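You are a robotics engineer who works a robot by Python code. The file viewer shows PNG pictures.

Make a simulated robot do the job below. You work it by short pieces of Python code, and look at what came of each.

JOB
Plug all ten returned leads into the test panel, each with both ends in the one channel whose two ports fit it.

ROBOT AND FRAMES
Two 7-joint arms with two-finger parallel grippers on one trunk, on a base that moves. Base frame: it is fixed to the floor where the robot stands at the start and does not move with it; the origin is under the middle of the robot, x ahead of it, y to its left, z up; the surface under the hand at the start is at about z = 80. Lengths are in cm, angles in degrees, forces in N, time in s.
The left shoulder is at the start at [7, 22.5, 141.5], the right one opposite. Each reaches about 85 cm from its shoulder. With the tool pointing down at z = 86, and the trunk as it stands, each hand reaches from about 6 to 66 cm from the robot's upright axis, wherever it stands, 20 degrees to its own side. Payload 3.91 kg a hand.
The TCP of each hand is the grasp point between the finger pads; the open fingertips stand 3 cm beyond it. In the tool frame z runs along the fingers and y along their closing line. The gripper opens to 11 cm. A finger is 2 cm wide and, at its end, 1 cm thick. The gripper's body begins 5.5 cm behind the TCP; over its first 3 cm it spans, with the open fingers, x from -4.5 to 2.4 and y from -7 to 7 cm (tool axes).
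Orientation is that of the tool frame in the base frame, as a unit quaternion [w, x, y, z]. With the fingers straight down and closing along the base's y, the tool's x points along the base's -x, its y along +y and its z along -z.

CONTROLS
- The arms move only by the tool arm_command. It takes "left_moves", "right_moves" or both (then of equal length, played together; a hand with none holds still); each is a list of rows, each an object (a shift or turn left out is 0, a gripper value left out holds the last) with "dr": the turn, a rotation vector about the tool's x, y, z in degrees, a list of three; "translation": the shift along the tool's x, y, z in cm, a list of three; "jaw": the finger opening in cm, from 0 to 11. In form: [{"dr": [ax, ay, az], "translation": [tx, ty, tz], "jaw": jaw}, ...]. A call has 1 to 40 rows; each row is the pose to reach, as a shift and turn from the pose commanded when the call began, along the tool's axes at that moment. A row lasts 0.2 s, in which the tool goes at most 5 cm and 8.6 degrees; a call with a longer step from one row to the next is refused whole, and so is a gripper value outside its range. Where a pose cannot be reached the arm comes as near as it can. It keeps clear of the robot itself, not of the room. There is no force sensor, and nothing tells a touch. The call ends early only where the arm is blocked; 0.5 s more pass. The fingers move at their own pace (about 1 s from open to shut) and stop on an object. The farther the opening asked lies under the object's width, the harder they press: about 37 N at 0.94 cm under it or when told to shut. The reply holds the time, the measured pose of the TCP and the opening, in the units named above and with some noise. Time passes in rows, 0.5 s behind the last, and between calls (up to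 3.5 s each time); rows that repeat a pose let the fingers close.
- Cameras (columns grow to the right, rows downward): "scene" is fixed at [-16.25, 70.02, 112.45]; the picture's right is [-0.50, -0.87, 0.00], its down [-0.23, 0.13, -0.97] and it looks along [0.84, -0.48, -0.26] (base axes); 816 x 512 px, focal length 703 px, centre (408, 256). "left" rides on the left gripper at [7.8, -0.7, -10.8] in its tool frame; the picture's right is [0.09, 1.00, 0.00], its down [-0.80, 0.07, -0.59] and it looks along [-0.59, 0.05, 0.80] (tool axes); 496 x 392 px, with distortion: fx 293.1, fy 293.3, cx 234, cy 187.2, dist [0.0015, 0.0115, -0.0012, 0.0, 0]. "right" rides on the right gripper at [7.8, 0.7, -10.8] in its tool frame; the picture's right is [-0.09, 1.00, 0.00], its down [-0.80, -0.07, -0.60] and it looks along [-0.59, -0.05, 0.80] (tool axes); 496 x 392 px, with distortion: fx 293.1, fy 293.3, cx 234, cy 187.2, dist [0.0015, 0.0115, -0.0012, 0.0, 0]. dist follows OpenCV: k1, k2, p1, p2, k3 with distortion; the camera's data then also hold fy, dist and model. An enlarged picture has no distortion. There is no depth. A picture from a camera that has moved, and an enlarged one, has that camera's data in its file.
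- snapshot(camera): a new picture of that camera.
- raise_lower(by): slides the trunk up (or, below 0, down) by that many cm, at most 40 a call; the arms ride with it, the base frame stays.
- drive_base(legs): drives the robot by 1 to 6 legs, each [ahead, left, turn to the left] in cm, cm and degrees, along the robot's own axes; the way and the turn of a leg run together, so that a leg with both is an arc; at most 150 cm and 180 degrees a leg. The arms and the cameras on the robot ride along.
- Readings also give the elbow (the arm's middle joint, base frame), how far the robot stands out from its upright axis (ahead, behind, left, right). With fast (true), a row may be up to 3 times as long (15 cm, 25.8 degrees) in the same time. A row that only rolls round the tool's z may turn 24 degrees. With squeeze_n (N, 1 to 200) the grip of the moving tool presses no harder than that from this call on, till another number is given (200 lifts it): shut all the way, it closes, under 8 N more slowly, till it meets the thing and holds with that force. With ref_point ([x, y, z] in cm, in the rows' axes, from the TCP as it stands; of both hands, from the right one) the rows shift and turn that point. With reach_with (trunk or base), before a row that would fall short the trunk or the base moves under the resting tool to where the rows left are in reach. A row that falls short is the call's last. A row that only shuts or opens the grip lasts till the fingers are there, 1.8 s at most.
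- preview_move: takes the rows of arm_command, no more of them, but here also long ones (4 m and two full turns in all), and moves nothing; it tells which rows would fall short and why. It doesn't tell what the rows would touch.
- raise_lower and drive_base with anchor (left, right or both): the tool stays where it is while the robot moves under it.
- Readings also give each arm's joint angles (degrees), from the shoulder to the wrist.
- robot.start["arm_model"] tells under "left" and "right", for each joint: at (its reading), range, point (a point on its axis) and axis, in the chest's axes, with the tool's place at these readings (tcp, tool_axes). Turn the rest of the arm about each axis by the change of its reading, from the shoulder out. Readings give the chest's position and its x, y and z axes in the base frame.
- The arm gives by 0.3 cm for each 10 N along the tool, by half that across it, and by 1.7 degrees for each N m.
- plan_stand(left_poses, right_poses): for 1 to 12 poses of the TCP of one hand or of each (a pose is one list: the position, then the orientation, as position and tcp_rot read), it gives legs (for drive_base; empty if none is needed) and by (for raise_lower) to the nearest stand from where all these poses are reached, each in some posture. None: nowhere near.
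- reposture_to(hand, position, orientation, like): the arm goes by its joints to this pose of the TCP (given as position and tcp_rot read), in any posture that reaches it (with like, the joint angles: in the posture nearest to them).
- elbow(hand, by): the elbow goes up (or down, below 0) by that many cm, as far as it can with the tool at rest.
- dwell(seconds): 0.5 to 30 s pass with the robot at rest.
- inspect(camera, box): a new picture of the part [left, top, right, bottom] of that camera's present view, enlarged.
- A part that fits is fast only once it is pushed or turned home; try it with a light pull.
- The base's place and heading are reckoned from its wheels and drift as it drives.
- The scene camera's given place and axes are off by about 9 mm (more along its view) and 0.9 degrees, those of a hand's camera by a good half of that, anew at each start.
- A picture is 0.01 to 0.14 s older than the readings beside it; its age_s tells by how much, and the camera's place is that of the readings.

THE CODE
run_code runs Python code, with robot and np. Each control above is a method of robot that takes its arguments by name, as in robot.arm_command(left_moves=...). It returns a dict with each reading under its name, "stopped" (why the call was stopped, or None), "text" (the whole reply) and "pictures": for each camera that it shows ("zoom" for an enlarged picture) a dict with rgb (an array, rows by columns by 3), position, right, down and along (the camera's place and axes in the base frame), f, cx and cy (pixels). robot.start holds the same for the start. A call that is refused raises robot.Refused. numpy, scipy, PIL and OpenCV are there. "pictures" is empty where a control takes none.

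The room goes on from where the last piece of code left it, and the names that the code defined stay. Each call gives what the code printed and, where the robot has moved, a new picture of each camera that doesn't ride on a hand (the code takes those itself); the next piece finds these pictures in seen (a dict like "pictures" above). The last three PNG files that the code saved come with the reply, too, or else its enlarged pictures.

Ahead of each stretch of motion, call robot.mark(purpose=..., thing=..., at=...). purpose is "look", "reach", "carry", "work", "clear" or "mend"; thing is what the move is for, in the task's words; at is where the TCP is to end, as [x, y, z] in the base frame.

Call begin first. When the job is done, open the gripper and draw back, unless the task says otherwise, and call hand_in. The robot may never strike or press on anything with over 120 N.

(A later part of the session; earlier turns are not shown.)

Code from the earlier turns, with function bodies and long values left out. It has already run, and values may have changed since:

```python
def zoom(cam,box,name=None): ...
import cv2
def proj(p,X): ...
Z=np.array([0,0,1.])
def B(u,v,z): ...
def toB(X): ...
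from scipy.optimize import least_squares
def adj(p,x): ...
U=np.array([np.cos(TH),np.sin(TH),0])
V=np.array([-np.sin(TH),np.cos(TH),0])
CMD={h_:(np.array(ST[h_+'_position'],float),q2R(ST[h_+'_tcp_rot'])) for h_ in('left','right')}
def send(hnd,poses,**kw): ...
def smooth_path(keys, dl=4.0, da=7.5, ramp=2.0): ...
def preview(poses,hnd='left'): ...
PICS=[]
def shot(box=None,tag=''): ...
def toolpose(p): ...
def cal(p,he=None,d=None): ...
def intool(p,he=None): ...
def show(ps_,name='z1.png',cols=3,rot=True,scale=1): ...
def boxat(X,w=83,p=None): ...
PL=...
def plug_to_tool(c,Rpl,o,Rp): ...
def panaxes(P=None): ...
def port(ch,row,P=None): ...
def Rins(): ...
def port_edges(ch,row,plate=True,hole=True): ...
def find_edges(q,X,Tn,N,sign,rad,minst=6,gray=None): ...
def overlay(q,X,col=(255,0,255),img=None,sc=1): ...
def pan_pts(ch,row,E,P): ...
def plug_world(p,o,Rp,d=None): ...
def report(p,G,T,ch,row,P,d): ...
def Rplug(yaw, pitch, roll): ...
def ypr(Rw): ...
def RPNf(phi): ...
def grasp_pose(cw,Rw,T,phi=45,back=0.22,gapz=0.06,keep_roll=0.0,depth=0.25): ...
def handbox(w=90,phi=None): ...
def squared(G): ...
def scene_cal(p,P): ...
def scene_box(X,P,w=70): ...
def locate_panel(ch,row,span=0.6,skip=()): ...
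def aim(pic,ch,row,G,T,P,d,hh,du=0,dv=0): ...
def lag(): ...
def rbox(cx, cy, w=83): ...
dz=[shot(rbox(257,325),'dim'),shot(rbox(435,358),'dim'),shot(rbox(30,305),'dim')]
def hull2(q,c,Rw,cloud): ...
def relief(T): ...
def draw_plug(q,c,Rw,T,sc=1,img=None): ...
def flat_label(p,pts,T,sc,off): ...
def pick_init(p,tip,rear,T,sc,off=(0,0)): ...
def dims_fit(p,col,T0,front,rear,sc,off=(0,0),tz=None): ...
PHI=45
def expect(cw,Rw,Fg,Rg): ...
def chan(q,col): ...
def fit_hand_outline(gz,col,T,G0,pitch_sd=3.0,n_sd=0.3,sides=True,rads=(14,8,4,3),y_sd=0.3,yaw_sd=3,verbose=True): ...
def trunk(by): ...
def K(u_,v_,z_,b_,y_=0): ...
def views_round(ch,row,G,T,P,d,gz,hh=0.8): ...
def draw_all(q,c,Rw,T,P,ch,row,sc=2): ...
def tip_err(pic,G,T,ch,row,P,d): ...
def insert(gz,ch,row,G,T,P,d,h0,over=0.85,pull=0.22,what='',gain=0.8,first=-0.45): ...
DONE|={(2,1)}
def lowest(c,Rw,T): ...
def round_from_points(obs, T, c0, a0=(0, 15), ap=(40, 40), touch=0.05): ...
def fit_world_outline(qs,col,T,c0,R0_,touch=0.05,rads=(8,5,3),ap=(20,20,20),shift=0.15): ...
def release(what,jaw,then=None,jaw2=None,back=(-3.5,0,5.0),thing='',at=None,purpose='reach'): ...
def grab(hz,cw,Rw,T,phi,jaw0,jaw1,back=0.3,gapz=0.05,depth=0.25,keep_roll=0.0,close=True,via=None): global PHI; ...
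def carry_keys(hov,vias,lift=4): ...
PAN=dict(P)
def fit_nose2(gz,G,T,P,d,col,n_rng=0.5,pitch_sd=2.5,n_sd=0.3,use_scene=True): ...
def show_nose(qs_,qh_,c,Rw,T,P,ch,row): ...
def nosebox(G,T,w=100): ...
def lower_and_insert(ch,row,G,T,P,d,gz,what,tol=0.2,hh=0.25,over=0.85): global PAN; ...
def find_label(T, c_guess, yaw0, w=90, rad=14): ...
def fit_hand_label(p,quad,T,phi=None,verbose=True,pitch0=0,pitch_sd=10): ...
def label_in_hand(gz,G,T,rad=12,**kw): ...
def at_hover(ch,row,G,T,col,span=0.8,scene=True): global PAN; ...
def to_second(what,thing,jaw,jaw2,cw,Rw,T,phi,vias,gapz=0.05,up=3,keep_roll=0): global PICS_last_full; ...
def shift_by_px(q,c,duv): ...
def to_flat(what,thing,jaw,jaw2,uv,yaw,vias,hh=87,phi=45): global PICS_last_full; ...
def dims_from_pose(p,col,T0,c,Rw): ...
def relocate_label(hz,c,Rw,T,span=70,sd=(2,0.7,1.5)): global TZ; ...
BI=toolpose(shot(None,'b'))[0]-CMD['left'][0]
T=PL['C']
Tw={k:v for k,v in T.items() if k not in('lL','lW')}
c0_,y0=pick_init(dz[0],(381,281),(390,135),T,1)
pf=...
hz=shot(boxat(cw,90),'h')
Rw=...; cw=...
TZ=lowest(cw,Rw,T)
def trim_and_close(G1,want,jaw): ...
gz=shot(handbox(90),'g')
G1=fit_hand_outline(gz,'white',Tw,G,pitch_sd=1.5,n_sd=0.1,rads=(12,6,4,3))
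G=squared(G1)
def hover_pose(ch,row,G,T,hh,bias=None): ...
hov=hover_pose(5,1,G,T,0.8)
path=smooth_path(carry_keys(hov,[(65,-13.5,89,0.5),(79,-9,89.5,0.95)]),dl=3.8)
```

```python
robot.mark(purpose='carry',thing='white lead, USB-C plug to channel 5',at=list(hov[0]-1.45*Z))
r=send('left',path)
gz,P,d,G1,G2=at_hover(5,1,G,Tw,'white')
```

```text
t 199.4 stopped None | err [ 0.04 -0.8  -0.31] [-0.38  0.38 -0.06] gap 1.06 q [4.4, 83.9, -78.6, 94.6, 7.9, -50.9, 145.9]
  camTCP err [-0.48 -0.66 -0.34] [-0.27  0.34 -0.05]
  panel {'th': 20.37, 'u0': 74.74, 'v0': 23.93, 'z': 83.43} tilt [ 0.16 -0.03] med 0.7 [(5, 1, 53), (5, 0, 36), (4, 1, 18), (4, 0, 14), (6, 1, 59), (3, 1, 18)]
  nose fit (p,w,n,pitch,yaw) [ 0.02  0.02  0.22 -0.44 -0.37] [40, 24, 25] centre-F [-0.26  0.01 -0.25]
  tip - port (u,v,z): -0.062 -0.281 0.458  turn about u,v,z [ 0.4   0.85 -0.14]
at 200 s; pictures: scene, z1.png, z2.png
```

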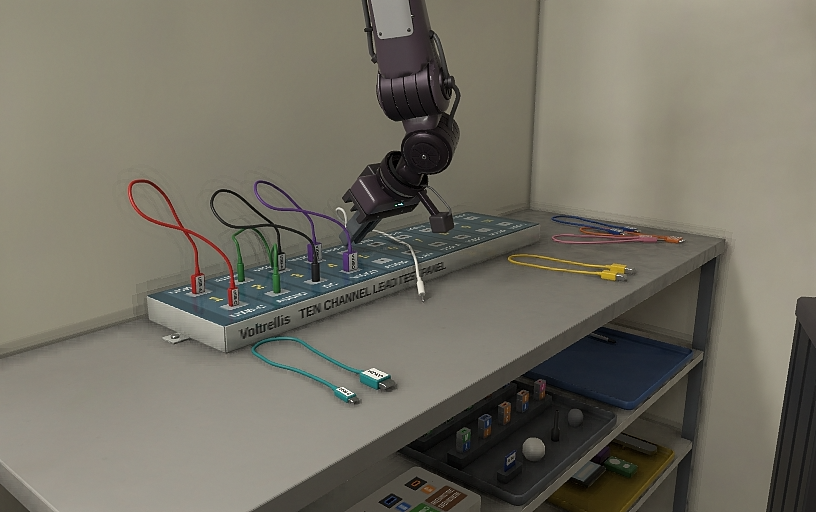

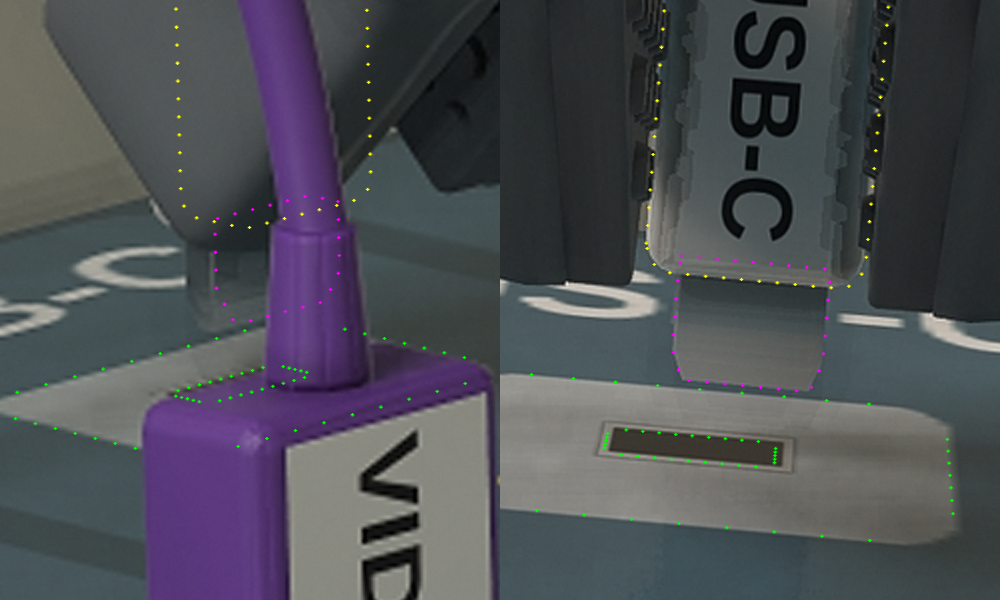

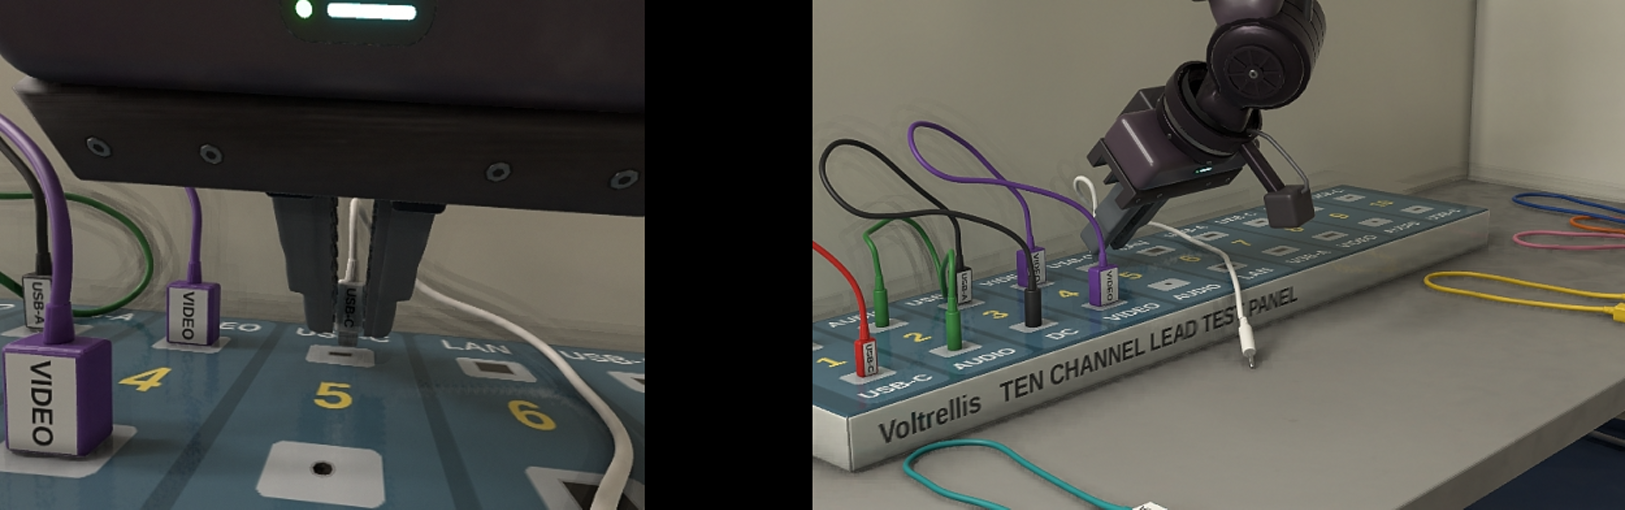

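```python
G2,qs_,qh_,c,Rw=fit_nose2(gz,G,Tw,P,d,'white',use_scene=False,n_sd=0.01,pitch_sd=0.2); report(gz,G2,T,5,1,P,d)
qs_=scene_cal(zoom('scene',scene_box(c+Rw[:,0]*1.35,P,68)),P); show_nose(qs_,qh_,c,Rw,T,P,5,1)
```

```text
nose fit (p,w,n,pitch,yaw) [ 0.02  0.02  0.   -0.17 -0.45] [40, 24] centre-F [-0.18  0.01 -0.47]
  tip - port (u,v,z): 0.159 -0.279 0.382  turn about u,v,z [ 0.48  0.58 -0.14]
at 204 s; pictures: z1.png
```

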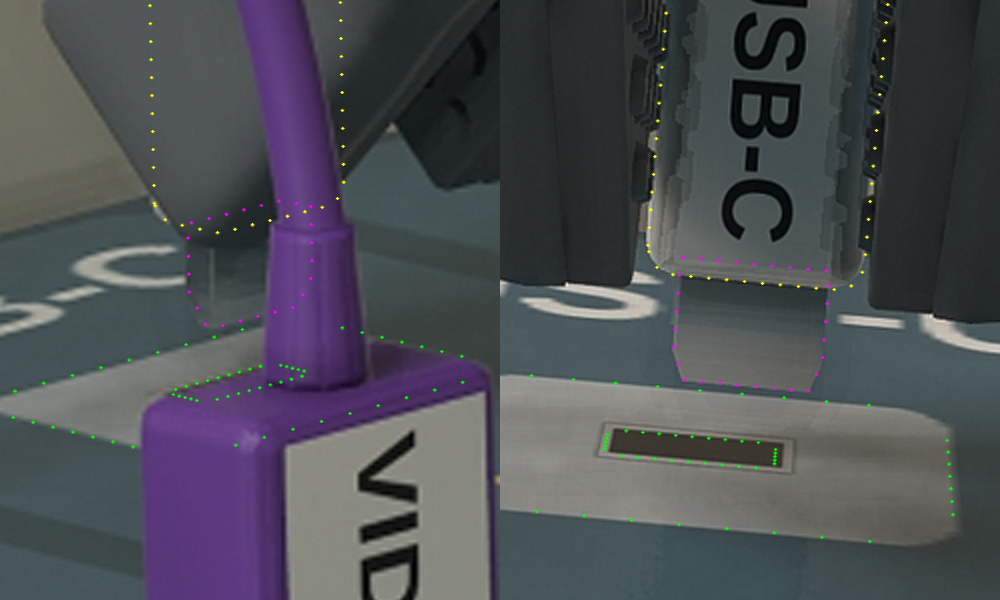

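```python
import inspect as _insp
def fit_panel2(qs,plist,P0,rads=(9,5,3),tilt=0.25,thsd=0.4,zsd=1.0,skip=()):
    P0=dict(P0); x=np.zeros(6); cen=port(*plist[0],P0)
    def mk(x):
        P=dict(P0); P['th']+=x[3]; P['z']+=x[2]; Uu,Vv=panaxes(P); c=cen+x[0]*U+x[1]*V
        P['u0']=c@Uu-plist[0][1]*P['row']; P['v0']=c@Vv+(plist[0][0]-1)*P['pitch']
        d=np.r_[0,0,0,x[4]*U+x[5]*V]
        return P,[adj(q,d) for q in qs],d
    for rad in rads:
        P,qq,d=mk(x); C=[]
        for i,(q,(ch,row)) in enumerate(zip(qq,plist)):
            E=port_edges(ch,row,hole=(ch,row) not in DONE and (ch,row) not in skip); X,Tn,N=pan_pts(ch,row,E,P)
            if (ch,row) in DONE or (ch,row) in skip:
                m=~((E[:,2]!=0)&(np.abs(E[:,1])<1.0)&(E[:,0]>0)); E=E[m]; X=X[m];Tn=Tn[m];N=N[m]
            e_,n2,ok=find_edges(q,X,Tn,N,E[:,4],max(2,rad*q['f']/1600),minst=4)
            if ok.sum()>5: C.append((i,ch,row,E[ok],e_[ok],n2[ok]))
        def rs(x):
            P,qq,d=mk(x); r=[]
            for i,ch,row,E,e_,n2 in C:
                rr=((proj(qq[i],pan_pts(ch,row,E,P)[0])[0]-e_)*n2).sum(1)/0.8
                r.append(np.repeat(rr,np.where(E[:,4]>0,4 if i==0 else 2,1)))
            return np.concatenate(r+[np.repeat(x[4:6]/tilt,4),np.repeat(x[3]/thsd,4),np.repeat(x[2]/zsd,4)])
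        s=least_squares(rs,x,loss='cauchy',f_scale=2 if rad<6 else 4); x=s.x
    P,qq,d=mk(x)
    print('  panel',{k:round(float(P[k]),2) for k in('th','u0','v0','z')},'tilt',x[4:6],'med',np.median(np.abs(s.fun)).round(2),[(ch,row,len(E)) for i,ch,row,E,e_,n2 in C])
    return P,d,qq
pf,P,d,qq,pl_=locate_panel(5,1); G=G2; DU=0.02; print(tip_err(pf,G,T,5,1,P,d))
ok,last=lower_and_insert(5,1,G,T,P,d,pf,'white lead, USB-C plug pressed into channel 5',hh=0.22)
sA=zoom('scene',[388,268,458,312],'z2.png')
```

```text
camTCP err [-0.47 -0.67 -0.32] [-0.29  0.36 -0.04]
  panel {'th': 20.35, 'u0': 74.74, 'v0': 23.95, 'z': 83.43} tilt [ 0.19 -0.03] med 0.75 [(5, 1, 53), (5, 0, 37), (4, 1, 18), (4, 0, 15), (6, 1, 60), (6, 0, 18), (3, 1, 18)]
[ 0.18 -0.27  0.39]
correction [-0.21  0.29 -0.2 ]
t 208.7 stopped None | err [-0.2  -0.87 -0.26] [-0.2   0.35 -0.27] gap 1.06 q [3.8, 83.8, -79.3, 94.8, 10.5, -51.5, 145.1]
  camTCP err [-0.45 -0.71 -0.23] [-0.22  0.38 -0.21]
  panel {'th': 20.22, 'u0': 74.81, 'v0': 24.06, 'z': 83.34} tilt [ 0.22 -0.12] med 0.64 [(5, 1, 53), (5, 0, 32), (4, 1, 18), (4, 0, 18), (6, 1, 60), (6, 0, 17), (3, 1, 14)]
tip err [-0.04  0.04  0.43]
t 210.0 stopped None | err [-0.11 -0.88  0.25] [-0.13  0.13 -0.09] gap 1.06 q [3.7, 82.7, -79.4, 93.4, 11.1, -51.4, 144.6]
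  lag change [-0.06  0.03  0.5 ]
NOT ENTERED
  camTCP err [-0.66 -0.6   0.25] [ 0.   -0.04 -0.23]
  panel {'th': 20.37, 'u0': 74.61, 'v0': 23.93, 'z': 83.41} tilt [0.21 0.05] med 0.9 [(5, 1, 18), (5, 0, 29), (4, 1, 24), (4, 0, 23), (6, 1, 60), (6, 0, 25), (3, 1, 18)]
tip [-0.01  0.03 -0.06] of -0.65
at 210 s; pictures: scene, z2.png
```

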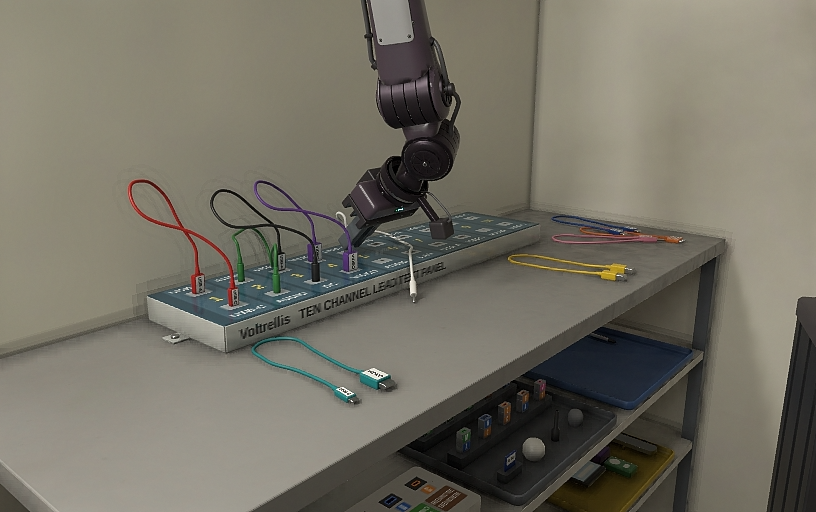

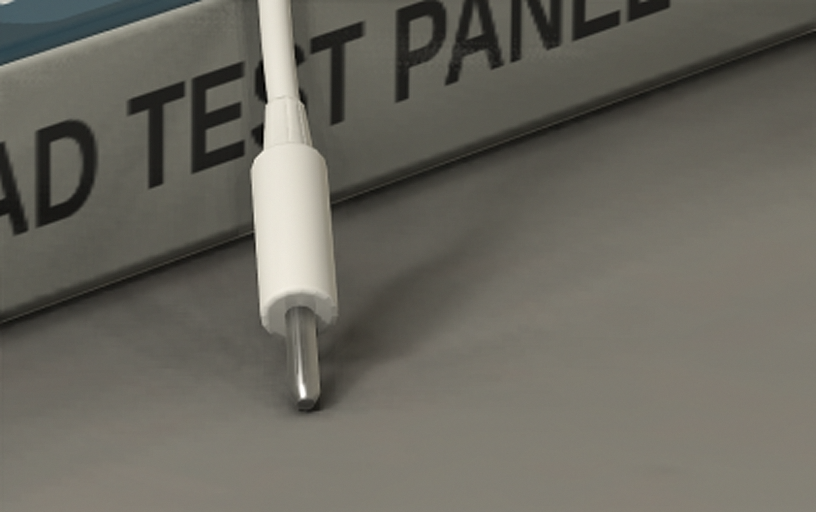

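```python
pf,P,d,qq,pl_=locate_panel(5,1,skip=[(5,1)])
gz=shot(nosebox(G,T,83),'g'); c,Rw=plug_world(gz,*G,d); qh_=adj(cal(gz),d)
qs_=scene_cal(zoom('scene',scene_box(c+Rw[:,0]*1.35,P,68)),P)
a_=cv2.resize(gz['rgb'],None,fx=2,fy=2,interpolation=cv2.INTER_CUBIC)[::-1,::-1]
b_=draw_all(qh_,c,Rw,T,P,5,1)[::-1,::-1]
show([np.clip(a_[250:650,250:750]*1.5,0,255).astype(np.uint8),b_[250:650,250:750],draw_all(qs_,c,Rw,T,P,5,1)[300:700,566:1066]],rot=False)
```

```text
camTCP err [-0.67 -0.59  0.25] [-0.03 -0.04 -0.25]
  panel {'th': 20.31, 'u0': 74.62, 'v0': 24.01, 'z': 83.43} tilt [ 0.21 -0.  ] med 0.73 [(5, 1, 18), (5, 0, 38), (4, 1, 24), (4, 0, 23), (6, 1, 60), (6, 0, 21), (3, 1, 18)]
at 214 s; pictures: z1.png
```

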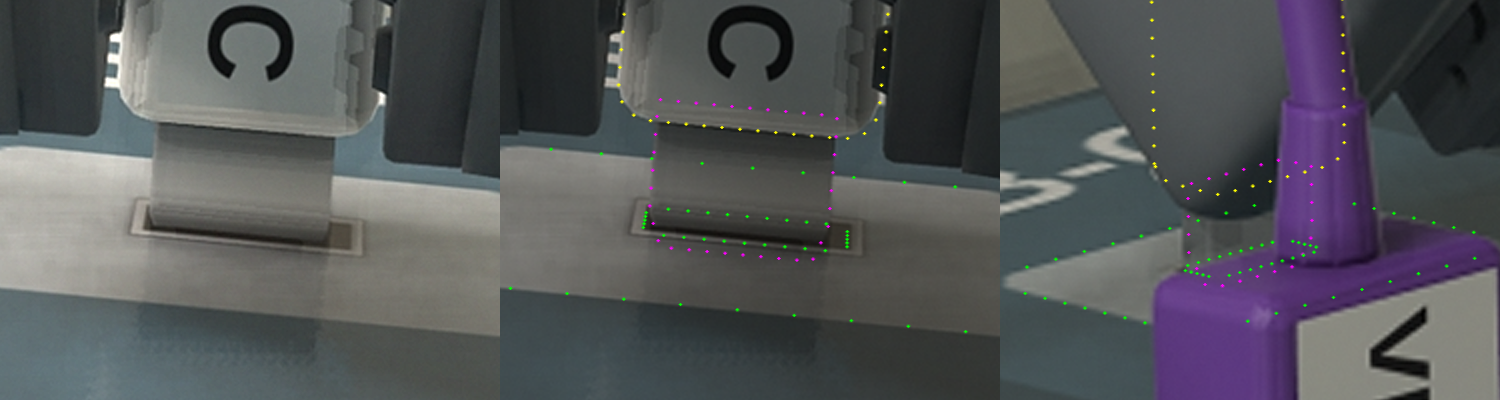

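```python
p0,Ra=CMD['left']; p1=p0+B(-0.02,-0.08,0)
r=send('left',[(p1,Ra),(p1-0.3*Z,Ra)])
def peek(ch,row,G,T):
    pf,P,d,qq,pl_=locate_panel(ch,row,skip=[(ch,row)]); e=tip_err(pf,G,T,ch,row,P,d); print('tip',e,'of',-T['l'])
    gz=shot(nosebox(G,T,90),'g'); c,Rw=plug_world(gz,*G,d)
    s_=zoom('scene',scene_box(port(ch,row,P)+0.8*Z,P,68))
    show([np.clip(gz['rgb'][::-1,::-1]*1.4,0,255).astype(np.uint8),draw_plug(intool(gz),*G,T)[::-1,::-1],s_['rgb'][62:450,160:656]],rot=False); return e
e=peek(5,1,G,T)
```

```text
t 218.6 stopped None | err [-0.07 -0.71  0.21] [-0.   -0.32 -0.2 ] gap 1.06 q [3.7, 82.1, -79.4, 92.9, 11.4, -51.7, 144.4]
  camTCP err [-0.32 -0.54  0.25] [ 0.15 -0.32 -0.06]
  panel {'th': 20.34, 'u0': 74.93, 'v0': 23.96, 'z': 83.31} tilt [ 0.18 -0.01] med 0.94 [(5, 1, 16), (5, 0, 37), (4, 1, 17), (4, 0, 16), (6, 1, 60), (6, 0, 18), (3, 1, 10)]
tip [ 0.02  0.03 -0.23] of -0.65
at 219 s; pictures: scene, z1.png
```

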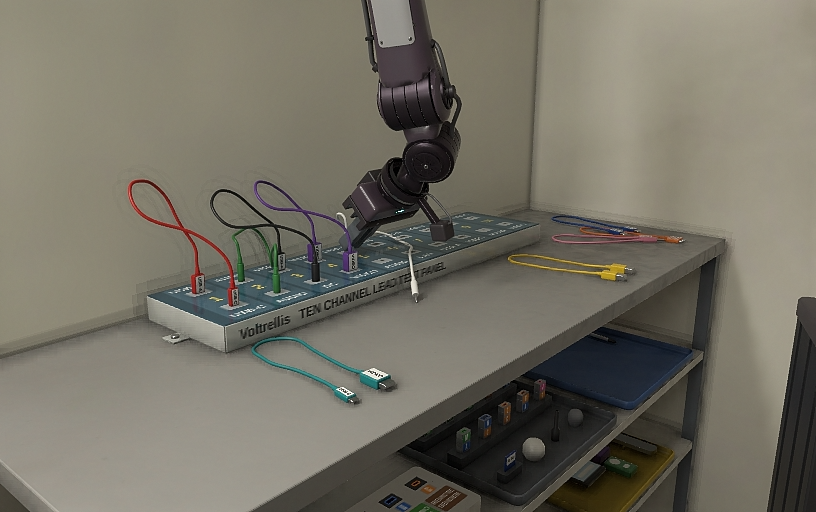

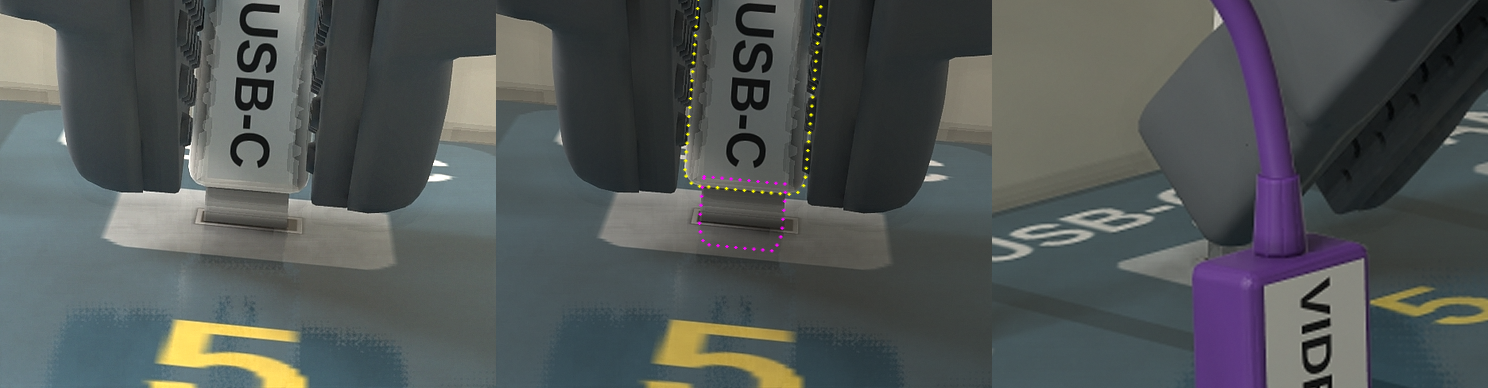

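```python
p0,Ra=CMD['left']
r=send('left',[(p0-0.45*Z,Ra),(p0-0.85*Z,Ra),(p0-0.85*Z,Ra)]); l2=lag(); print(l2)
pf,P,d,qq,pl_=locate_panel(5,1,skip=[(5,1)]); e=tip_err(pf,G,T,5,1,P,d); print('tip',e)
h_a=shot(nosebox(G,T,90),'g')
if e[2]<-0.58:
    p0,Ra=CMD['left']; up=(l2[2]+0.25)+0.15
    r=send('left',[(p0+0.6*up*Z,Ra),(p0+up*Z,Ra)]); print(lag()); e=peek(5,1,G,T); DONE.add((5,1))
sA=zoom('scene',[388,268,458,312],'z2.png')
```

```text
t 223.5 stopped None | err [-0.06 -0.83  0.7 ] [ 0.32 -0.94 -0.1 ] gap 1.06 q [3.5, 80.7, -79.6, 91.4, 12.7, -52.0, 143.5]
[-0.42 -0.65  0.68]
  camTCP err [-0.5  -0.54  0.66] [ 0.28 -0.99 -0.04]
  panel {'th': 20.32, 'u0': 74.81, 'v0': 24.01, 'z': 83.34} tilt [ 0.26 -0.06] med 0.89 [(5, 1, 10), (5, 0, 36), (4, 1, 24), (4, 0, 16), (6, 1, 60), (6, 0, 14), (3, 1, 7)]
tip [ 0.01  0.01 -0.66]
t 224.8 stopped None | err [-0.07 -0.73 -0.4 ] [-0.01  0.56 -0.27] gap 1.06 q [3.5, 82.1, -79.0, 92.9, 10.5, -51.2, 144.7]
[-0.37 -0.62 -0.37]
  camTCP err [-0.42 -0.59 -0.33] [ 0.07  0.57 -0.12]
  panel {'th': 20.39, 'u0': 74.8, 'v0': 23.85, 'z': 83.34} tilt [ 0.13 -0.07] med 0.7 [(5, 1, 8), (5, 0, 34), (4, 1, 24), (4, 0, 16), (6, 1, 60), (6, 0, 20), (3, 1, 9)]
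tip [-0.    0.01 -0.64] of -0.65
at 226 s; pictures: scene, z1.png, z2.png
```

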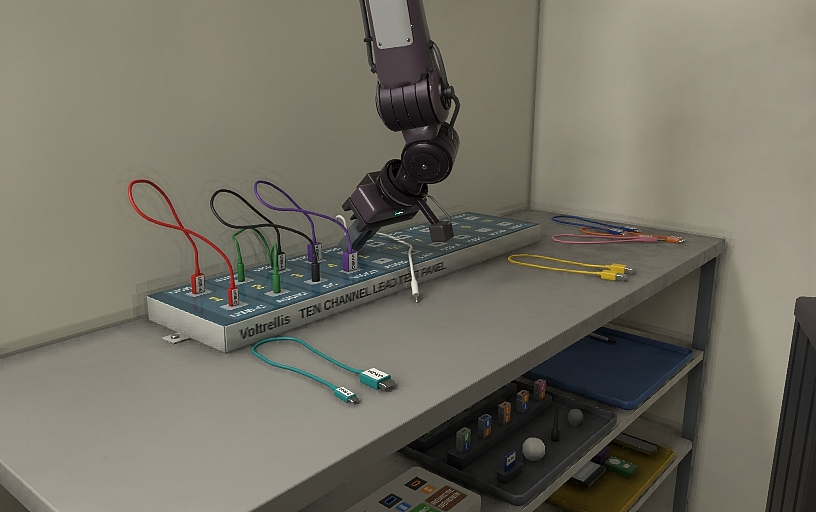

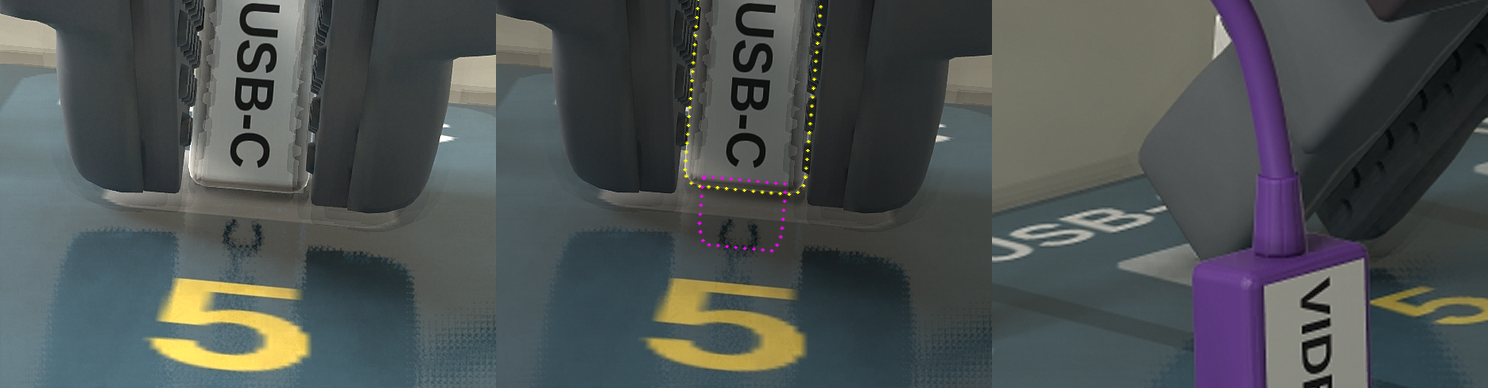

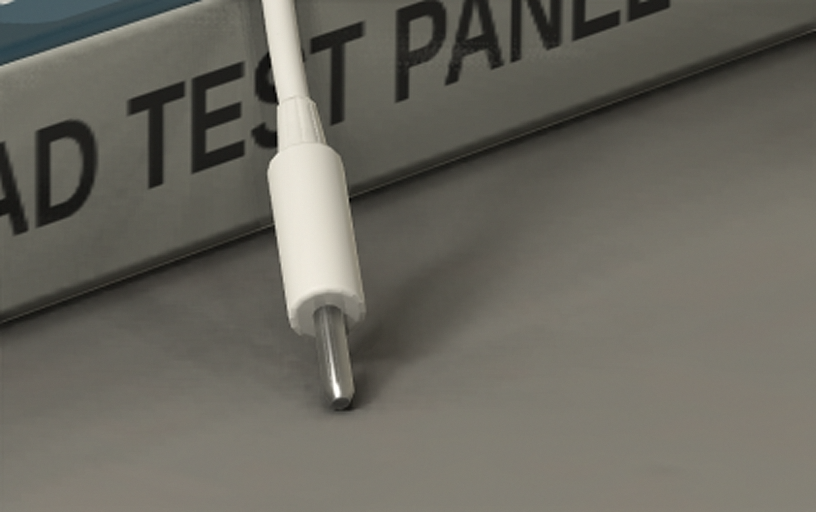

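```python
BI=toolpose(shot(None,'b'))[0]-CMD['left'][0]; BI[2]+=0.12
T=PL['U']; TZ=PAN['z']-3.5
sA=zoom('scene',[388,268,458,312]); q=scene_cal(sA,PAN)
cw,Rw=round_from_points([(q,(342,404),(304,160))],T,B(66,2,81),(-45,25))
cw,Rw=fit_world_outline([q],'white',T,cw,Rw,rads=(20,10,5,3))
Fg,Rg=grasp_pose(cw,Rw,T,45,back=0.3); print(toB(Fg),toB(Fg-22*Rg[:,2]))
show([draw_plug(q,cw,Rw,T)],'z2.png',rot=False,scale=0.6)
res_=to_second('white lead, USB-C plug','white lead, AUDIO plug',2.4,2.6,cw,Rw,T,45,[(70,-1,93,0.4)])
if res_: hz,sA=res_
```

```text
init [67.11  0.3  81.24] [-41.92  30.43] 0.1
  plug [67.08  0.35 81.21] yaw,pitch,roll [-42.45  29.41  -0.  ] sd [ 0.13  0.07  0.05  0.11  0.32 20.  ] low -0.0 [(0, 'b', 77), (0, 'n', 20)] 0.22
[66.95  0.47 81.12] [ 71.31  -3.52 102.31]
t 232.9 stopped None | err [-0.19 -0.95 -0.11] [-0.26  0.26 -0.14] gap 2.37 q [3.4, 81.9, -79.1, 92.9, 11.2, -51.3, 144.5]
t 236.5 stopped None | err [-0.07 -0.81 -0.  ] [-0.28  0.65 -0.07] gap 2.56 q [3.8, 89.8, -58.8, 94.5, -49.0, 3.7, 117.0]
at 237 s; pictures: scene, z2.png, z1.png
```

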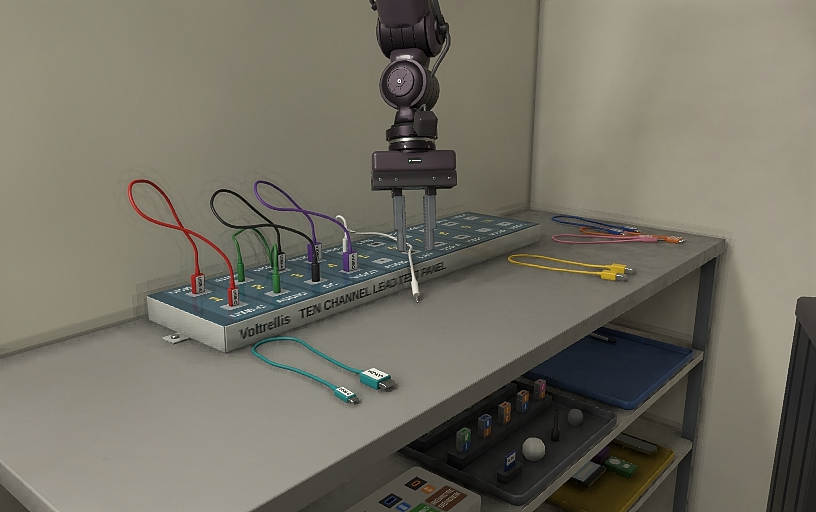

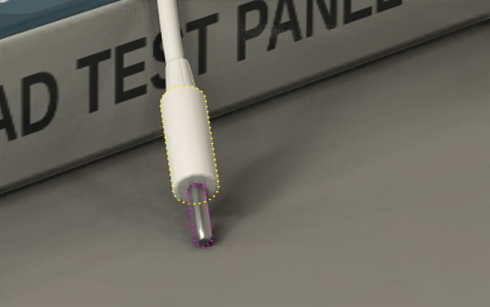

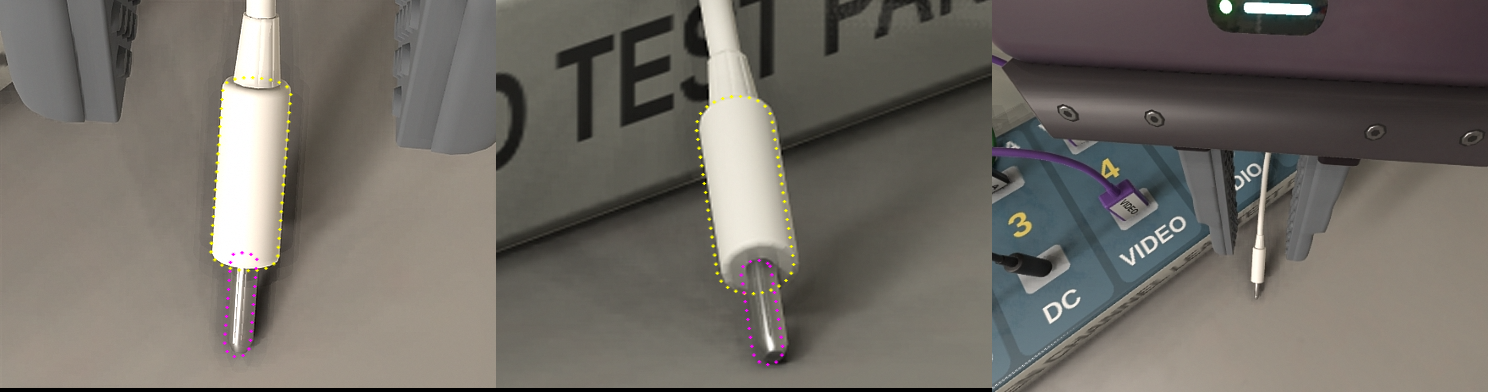

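```python
cw,Rw=fit_world_outline([cal(hz)],'white',T,cw,Rw,touch=0.1,ap=(5,0.5,5))
zp=shot(rbox(1205-992,245,120),'p'); q=cal(zp)
def finger_pts(F,Rt,jaw):
    pts=[]
    for s in(-1,1):
        for zz_,th in((0,1.0),(1,1.0),(2,1.0),(2.9,1.0),(3,1.5),(4,1.5),(5,1.5),(7,1.5)):
            for xx in(-1,1):
                for yy in(jaw/2,jaw/2+th): pts.append(F+xx*Rt[:,0]+s*yy*Rt[:,1]-zz_*Rt[:,2])
    return np.array(pts)
def panel_clear(F,Rt,jaw,front=4.95):
    X=finger_pts(F,Rt,jaw); Uu,Vv=panaxes(); return np.maximum((PAN['u0']-front)-X@Uu,X[:,2]-PAN['z']).min()
Fg,Rg=grasp_pose(cw,Rw,T,45,back=0.3)
for s in(0,0.25,0.5,0.75,1): print(s,[round(panel_clear(Fg+s*(-2*Rg[:,2]+3*Z),Rg,j),2) for j in(1.8,2.2,2.6)])
Uu,Vv=panaxes(); X=np.array([(PAN['u0']-4.95)*Uu+t*Vv+PAN['z']*Z for t in np.arange(-5,12,0.3)])
show([overlay(q,X),draw_plug(cal(hz),cw,Rw,T)])
```

```text
plug [67.09  0.33 81.24] yaw,pitch,roll [-41.64  29.88  -0.  ] sd [0.01 0.   0.09 0.08 0.47 5.  ] low 0.02 [(0, 'b', 86), (0, 'n', 34)] 0.12
0 [np.float64(0.35), np.float64(0.35), np.float64(0.26)]
0.25 [np.float64(0.62), np.float64(0.49), np.float64(0.35)]
0.5 [np.float64(0.72), np.float64(0.59), np.float64(0.45)]
0.75 [np.float64(1.24), np.float64(1.24), np.float64(1.24)]
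1 [np.float64(2.48), np.float64(2.48), np.float64(2.48)]
at 240 s; pictures: z1.png
```

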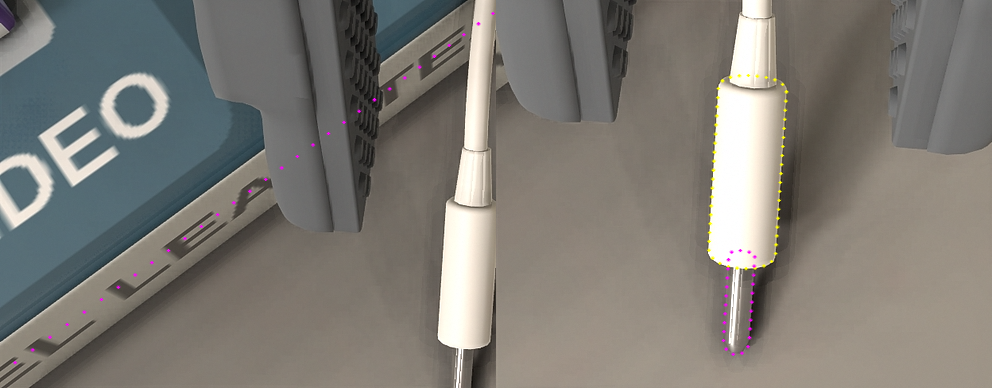

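```python
G=grab(hz,cw,Rw,T,45,2.6,1.9,back=0.3)
gz=shot(nosebox(G,T),'g'); sA=zoom('scene',scene_box(cw,PAN,70))
show([draw_plug(intool(gz),*G,T)[::-1,::-1],sA['rgb'][62:450,160:656]],rot=False)
hov=hover_pose(5,0,G,T,0.9)
path=smooth_path(carry_keys(hov,[(70,0,90.5,0.6)],lift=5.5),dl=3.6); print(len(path),preview(path+[(hov[0]-3.3*Z,hov[1])]))
```

```text
t 245.5 stopped None | err [-0.22 -0.74  0.04] [-0.21  0.2  -0.03] gap 0.72 q [2.5, 81.3, -59.9, 86.1, -46.0, 0.6, 114.4]
  expected (p,w,n) [-0.19  0.   -0.01] F [66.96  0.44 81.15] wrist [ 71.25  -3.37 102.39]
14 every row is in reach
at 246 s; pictures: scene, z1.png
```

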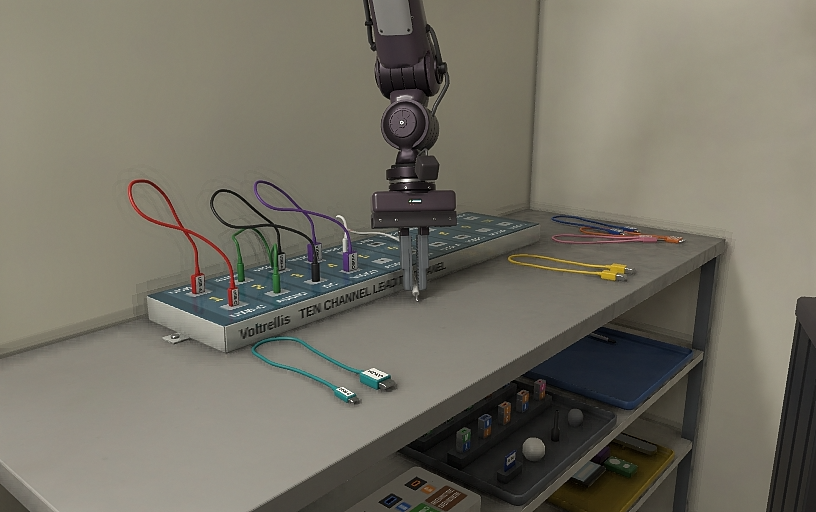

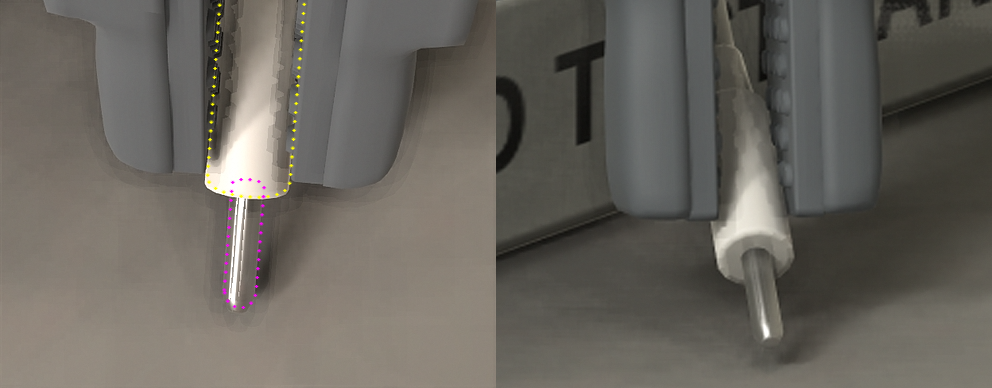

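```python
print(min(panel_clear(p_+3*R_[:,2]+BI*[1,1,0],R_,0.9,4.6) for p_,R_ in path))
robot.mark(purpose='carry',thing='white lead, AUDIO plug to channel 5',at=list(hov[0]-2.3*Z))
r=send('left',path)
gz,P,d,G1,G2=at_hover(5,0,G,T,'white')
```

```text
1.143030821621636
t 248.7 stopped None | err [-0.01 -0.67 -0.07] [-0.19  0.17  0.04] gap 0.72 q [-5.7, 84.8, -74.4, 106.1, 19.6, -60.6, 138.4]
  camTCP err [-0.27 -0.51 -0.07] [-0.29  0.19  0.01]
  panel {'th': 20.37, 'u0': 74.97, 'v0': 23.9, 'z': 83.3} tilt [ 0.32 -0.17] med 0.78 [(5, 0, 41), (5, 1, 13), (4, 0, 24), (4, 1, 21), (6, 0, 60), (6, 1, 55), (3, 0, 24), (3, 1, 24), (7, 1, 60)]
  nose fit (p,w,n,pitch,yaw) [ 0.03 -0.01  0.21 -2.28  0.01] [57, 52, 17] centre-F [-0.24 -0.01  0.14]
  tip - port (u,v,z): -0.235 0.077 1.168  turn about u,v,z [ 0.11  2.39 -0.13]
at 249 s; pictures: scene, z1.png, z2.png
```

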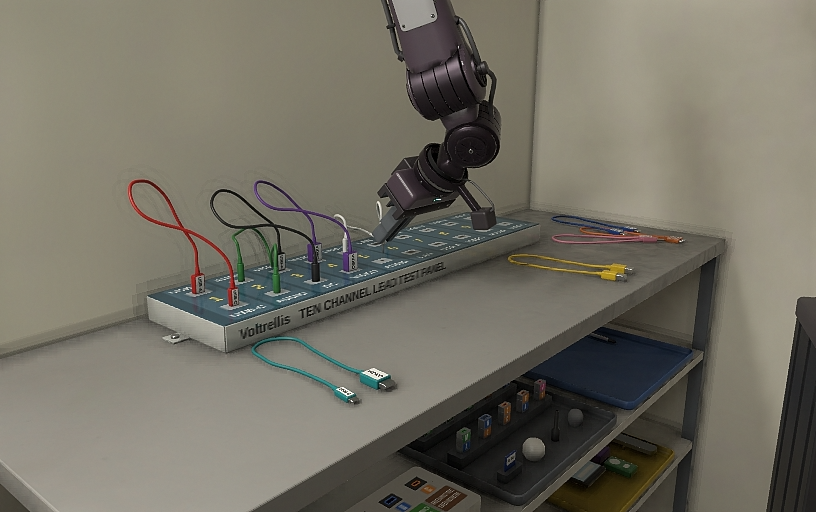

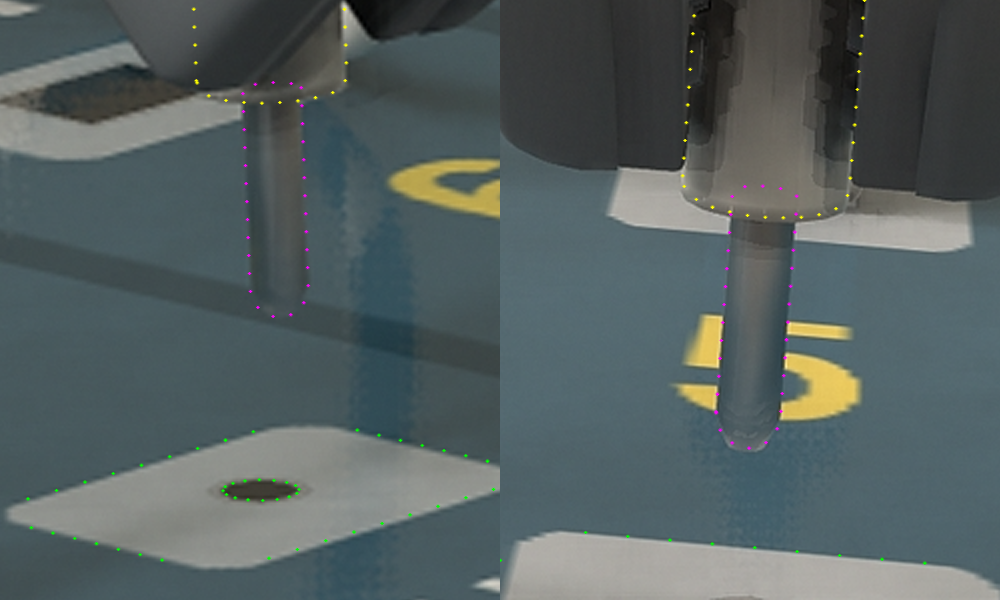

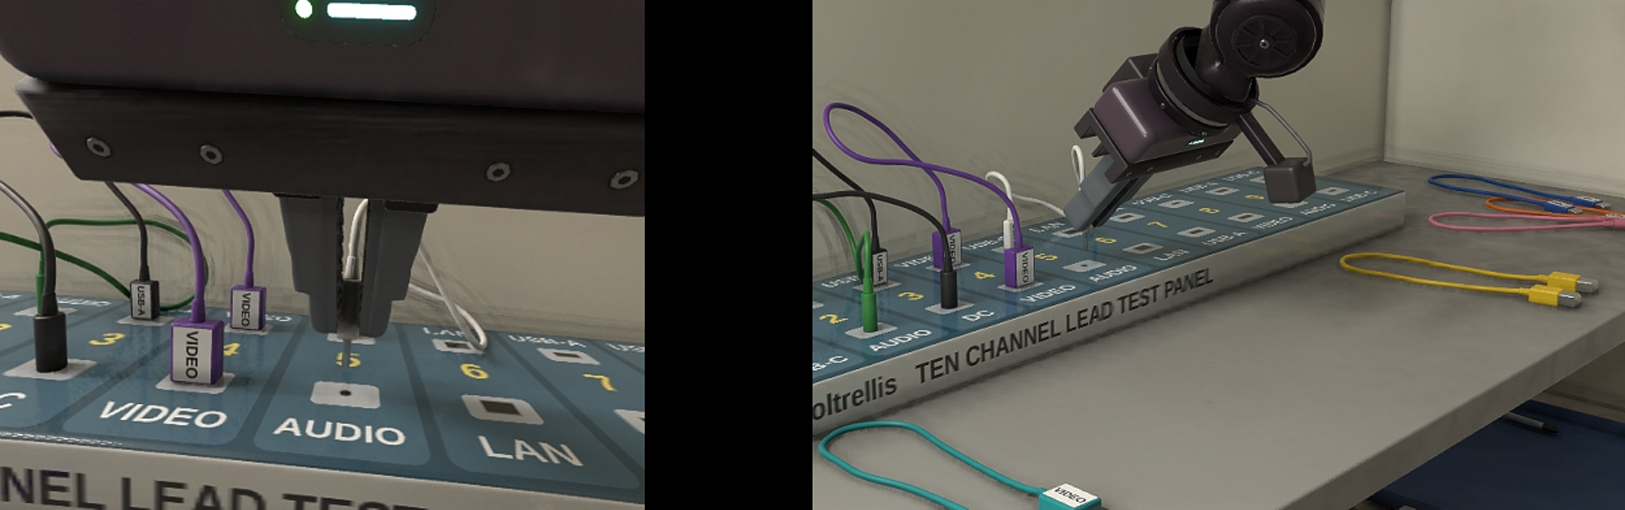

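```python
def insert(gz,ch,row,G,T,P,d,h0,over=0.85,pull=0.22,what='',gain=0.8,first=-0.6):
    l0=lag(); p0,Ra=CMD['left']
    full=aim(gz,ch,row,G,T,P,d,h0); dl=(full[0]-p0); dl[2]=0
    def at(hh):
        t_=aim(gz,ch,row,G,T,P,d,hh); return t_[0]-(1-gain)*dl,t_[1]
    stage=[at(min(h0,0.15)),at(-0.15),at(first)]
    hs=np.linspace(first,-T['l']-over,int(np.ceil((T['l']+over+first)/0.5))+1)[1:]
    home=[at(h_) for h_ in hs]+[at(hs[-1])]; back=[at(-T['l']-0.2),at(-T['l']+pull)]
    robot.mark(purpose='work',thing=what,at=list(at(-T['l'])[0]))
    send('left',stage); l1=lag(); print('  lag change',l1-l0)
    if l1[2]-l0[2]>0.33:
        pf,P1,d1,qq,pl_=locate_panel(ch,row,skip=[(ch,row)]); e=tip_err(pf,G,T,ch,row,P1,d1); print('  tip',e)
        if e[2]>-0.1: print('NOT ENTERED'); return False,l0
    send('left',home); l2=lag(); print('  lag change',l2-l0)
    s_a=zoom('scene',scene_box(port(ch,row,P)+1.0*Z,P,80)); h_a=shot(boxat(port(ch,row,P)+0.9*Z,100,PICS[-1]))
    pf,P1,d1,qq,pl_=locate_panel(ch,row,skip=[(ch,row)]); e=tip_err(pf,G,T,ch,row,P1,d1); print('  pressed: tip',e)
    if e[2]>-T['l']+0.1:
        print('NOT HOME'); show([h_a['rgb'][::-1,::-1],s_a['rgb'][62:450,160:656]],rot=False); return False,l0
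    send('left',back); l3=lag(); print('  lag change',l3-l0)
    s_b=zoom('scene',scene_box(port(ch,row,P)+1.0*Z,P,80)); h_b=shot(boxat(port(ch,row,P)+0.9*Z,100,PICS[-1]))
    show([h_a['rgb'][::-1,::-1][:,60:436],h_b['rgb'][::-1,::-1][:,60:436],s_a['rgb'][62:450,220:596],s_b['rgb'][62:450,220:596]],cols=4,rot=False)
    return True,l0
DU=0.0; G=G2
ok,last=lower_and_insert(5,0,G,T,P,d,gz,'white lead, AUDIO plug pressed into channel 5')
pf=shot(None,'x'); pg=shot(rbox(350,255,130),'x'); show([pf,pg],'z2.png',scale=1.3)
```

```text
correction [ 0.05 -0.08 -1.  ]
t 249.5 stopped None | err [-0.06 -0.67  0.14] [-0.17  0.29 -0.06] gap 0.72 q [-5.4, 81.2, -76.0, 103.3, 26.7, -62.3, 132.6]
  camTCP err [-0.35 -0.63  0.07] [-0.18  0.24 -0.03]
  panel {'th': 20.41, 'u0': 74.89, 'v0': 23.81, 'z': 83.32} tilt [ 0.16 -0.04] med 0.74 [(5, 0, 40), (4, 0, 24), (4, 1, 22), (6, 0, 60), (6, 1, 54), (3, 0, 22), (3, 1, 21), (7, 1, 60)]
tip err [-0.03 -0.1   0.34]
t 250.4 stopped None | err [-0.09 -0.74  0.2 ] [-0.22  0.19 -0.16] gap 0.72 q [-5.3, 79.4, -76.1, 101.1, 27.2, -62.0, 132.0]
  lag change [-0.07 -0.03  0.06]
t 251.5 stopped None | err [-0.1  -0.68  1.05] [ 0.06 -1.06 -0.  ] gap 0.72 q [-5.0, 76.7, -76.7, 98.0, 29.5, -62.0, 130.3]
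  lag change [-0.07  0.03  0.91]
  camTCP err [-0.46 -0.57  0.99] [ 0.1  -1.07  0.11]
  panel {'th': 20.4, 'u0': 74.85, 'v0': 23.85, 'z': 83.39} tilt [0.21 0.08] med 0.74 [(5, 0, 11), (4, 0, 23), (4, 1, 21), (6, 0, 60), (6, 1, 60), (3, 0, 24), (3, 1, 22), (7, 1, 60)]
  pressed: tip [ 0.04 -0.   -1.39]
t 252.2 stopped None | err [-0.09 -0.75 -0.09] [-0.49  0.51 -0.25] gap 0.72 q [-5.7, 78.3, -75.7, 99.7, 26.8, -61.2, 132.3]
  lag change [-0.02 -0.07 -0.2 ]
  camTCP err [-0.33 -0.72 -0.1 ] [-0.49  0.49 -0.2 ]
  panel {'th': 20.22, 'u0': 74.9, 'v0': 23.96, 'z': 83.43} tilt [ 0.28 -0.38] med 0.75 [(5, 0, 15), (4, 0, 23), (4, 1, 21), (6, 0, 60), (6, 1, 60), (3, 0, 22), (3, 1, 22), (7, 1, 60)]
tip [ 0.02 -0.01 -1.39] of -1.4
at 252 s; pictures: scene, z1.png, z2.png
```

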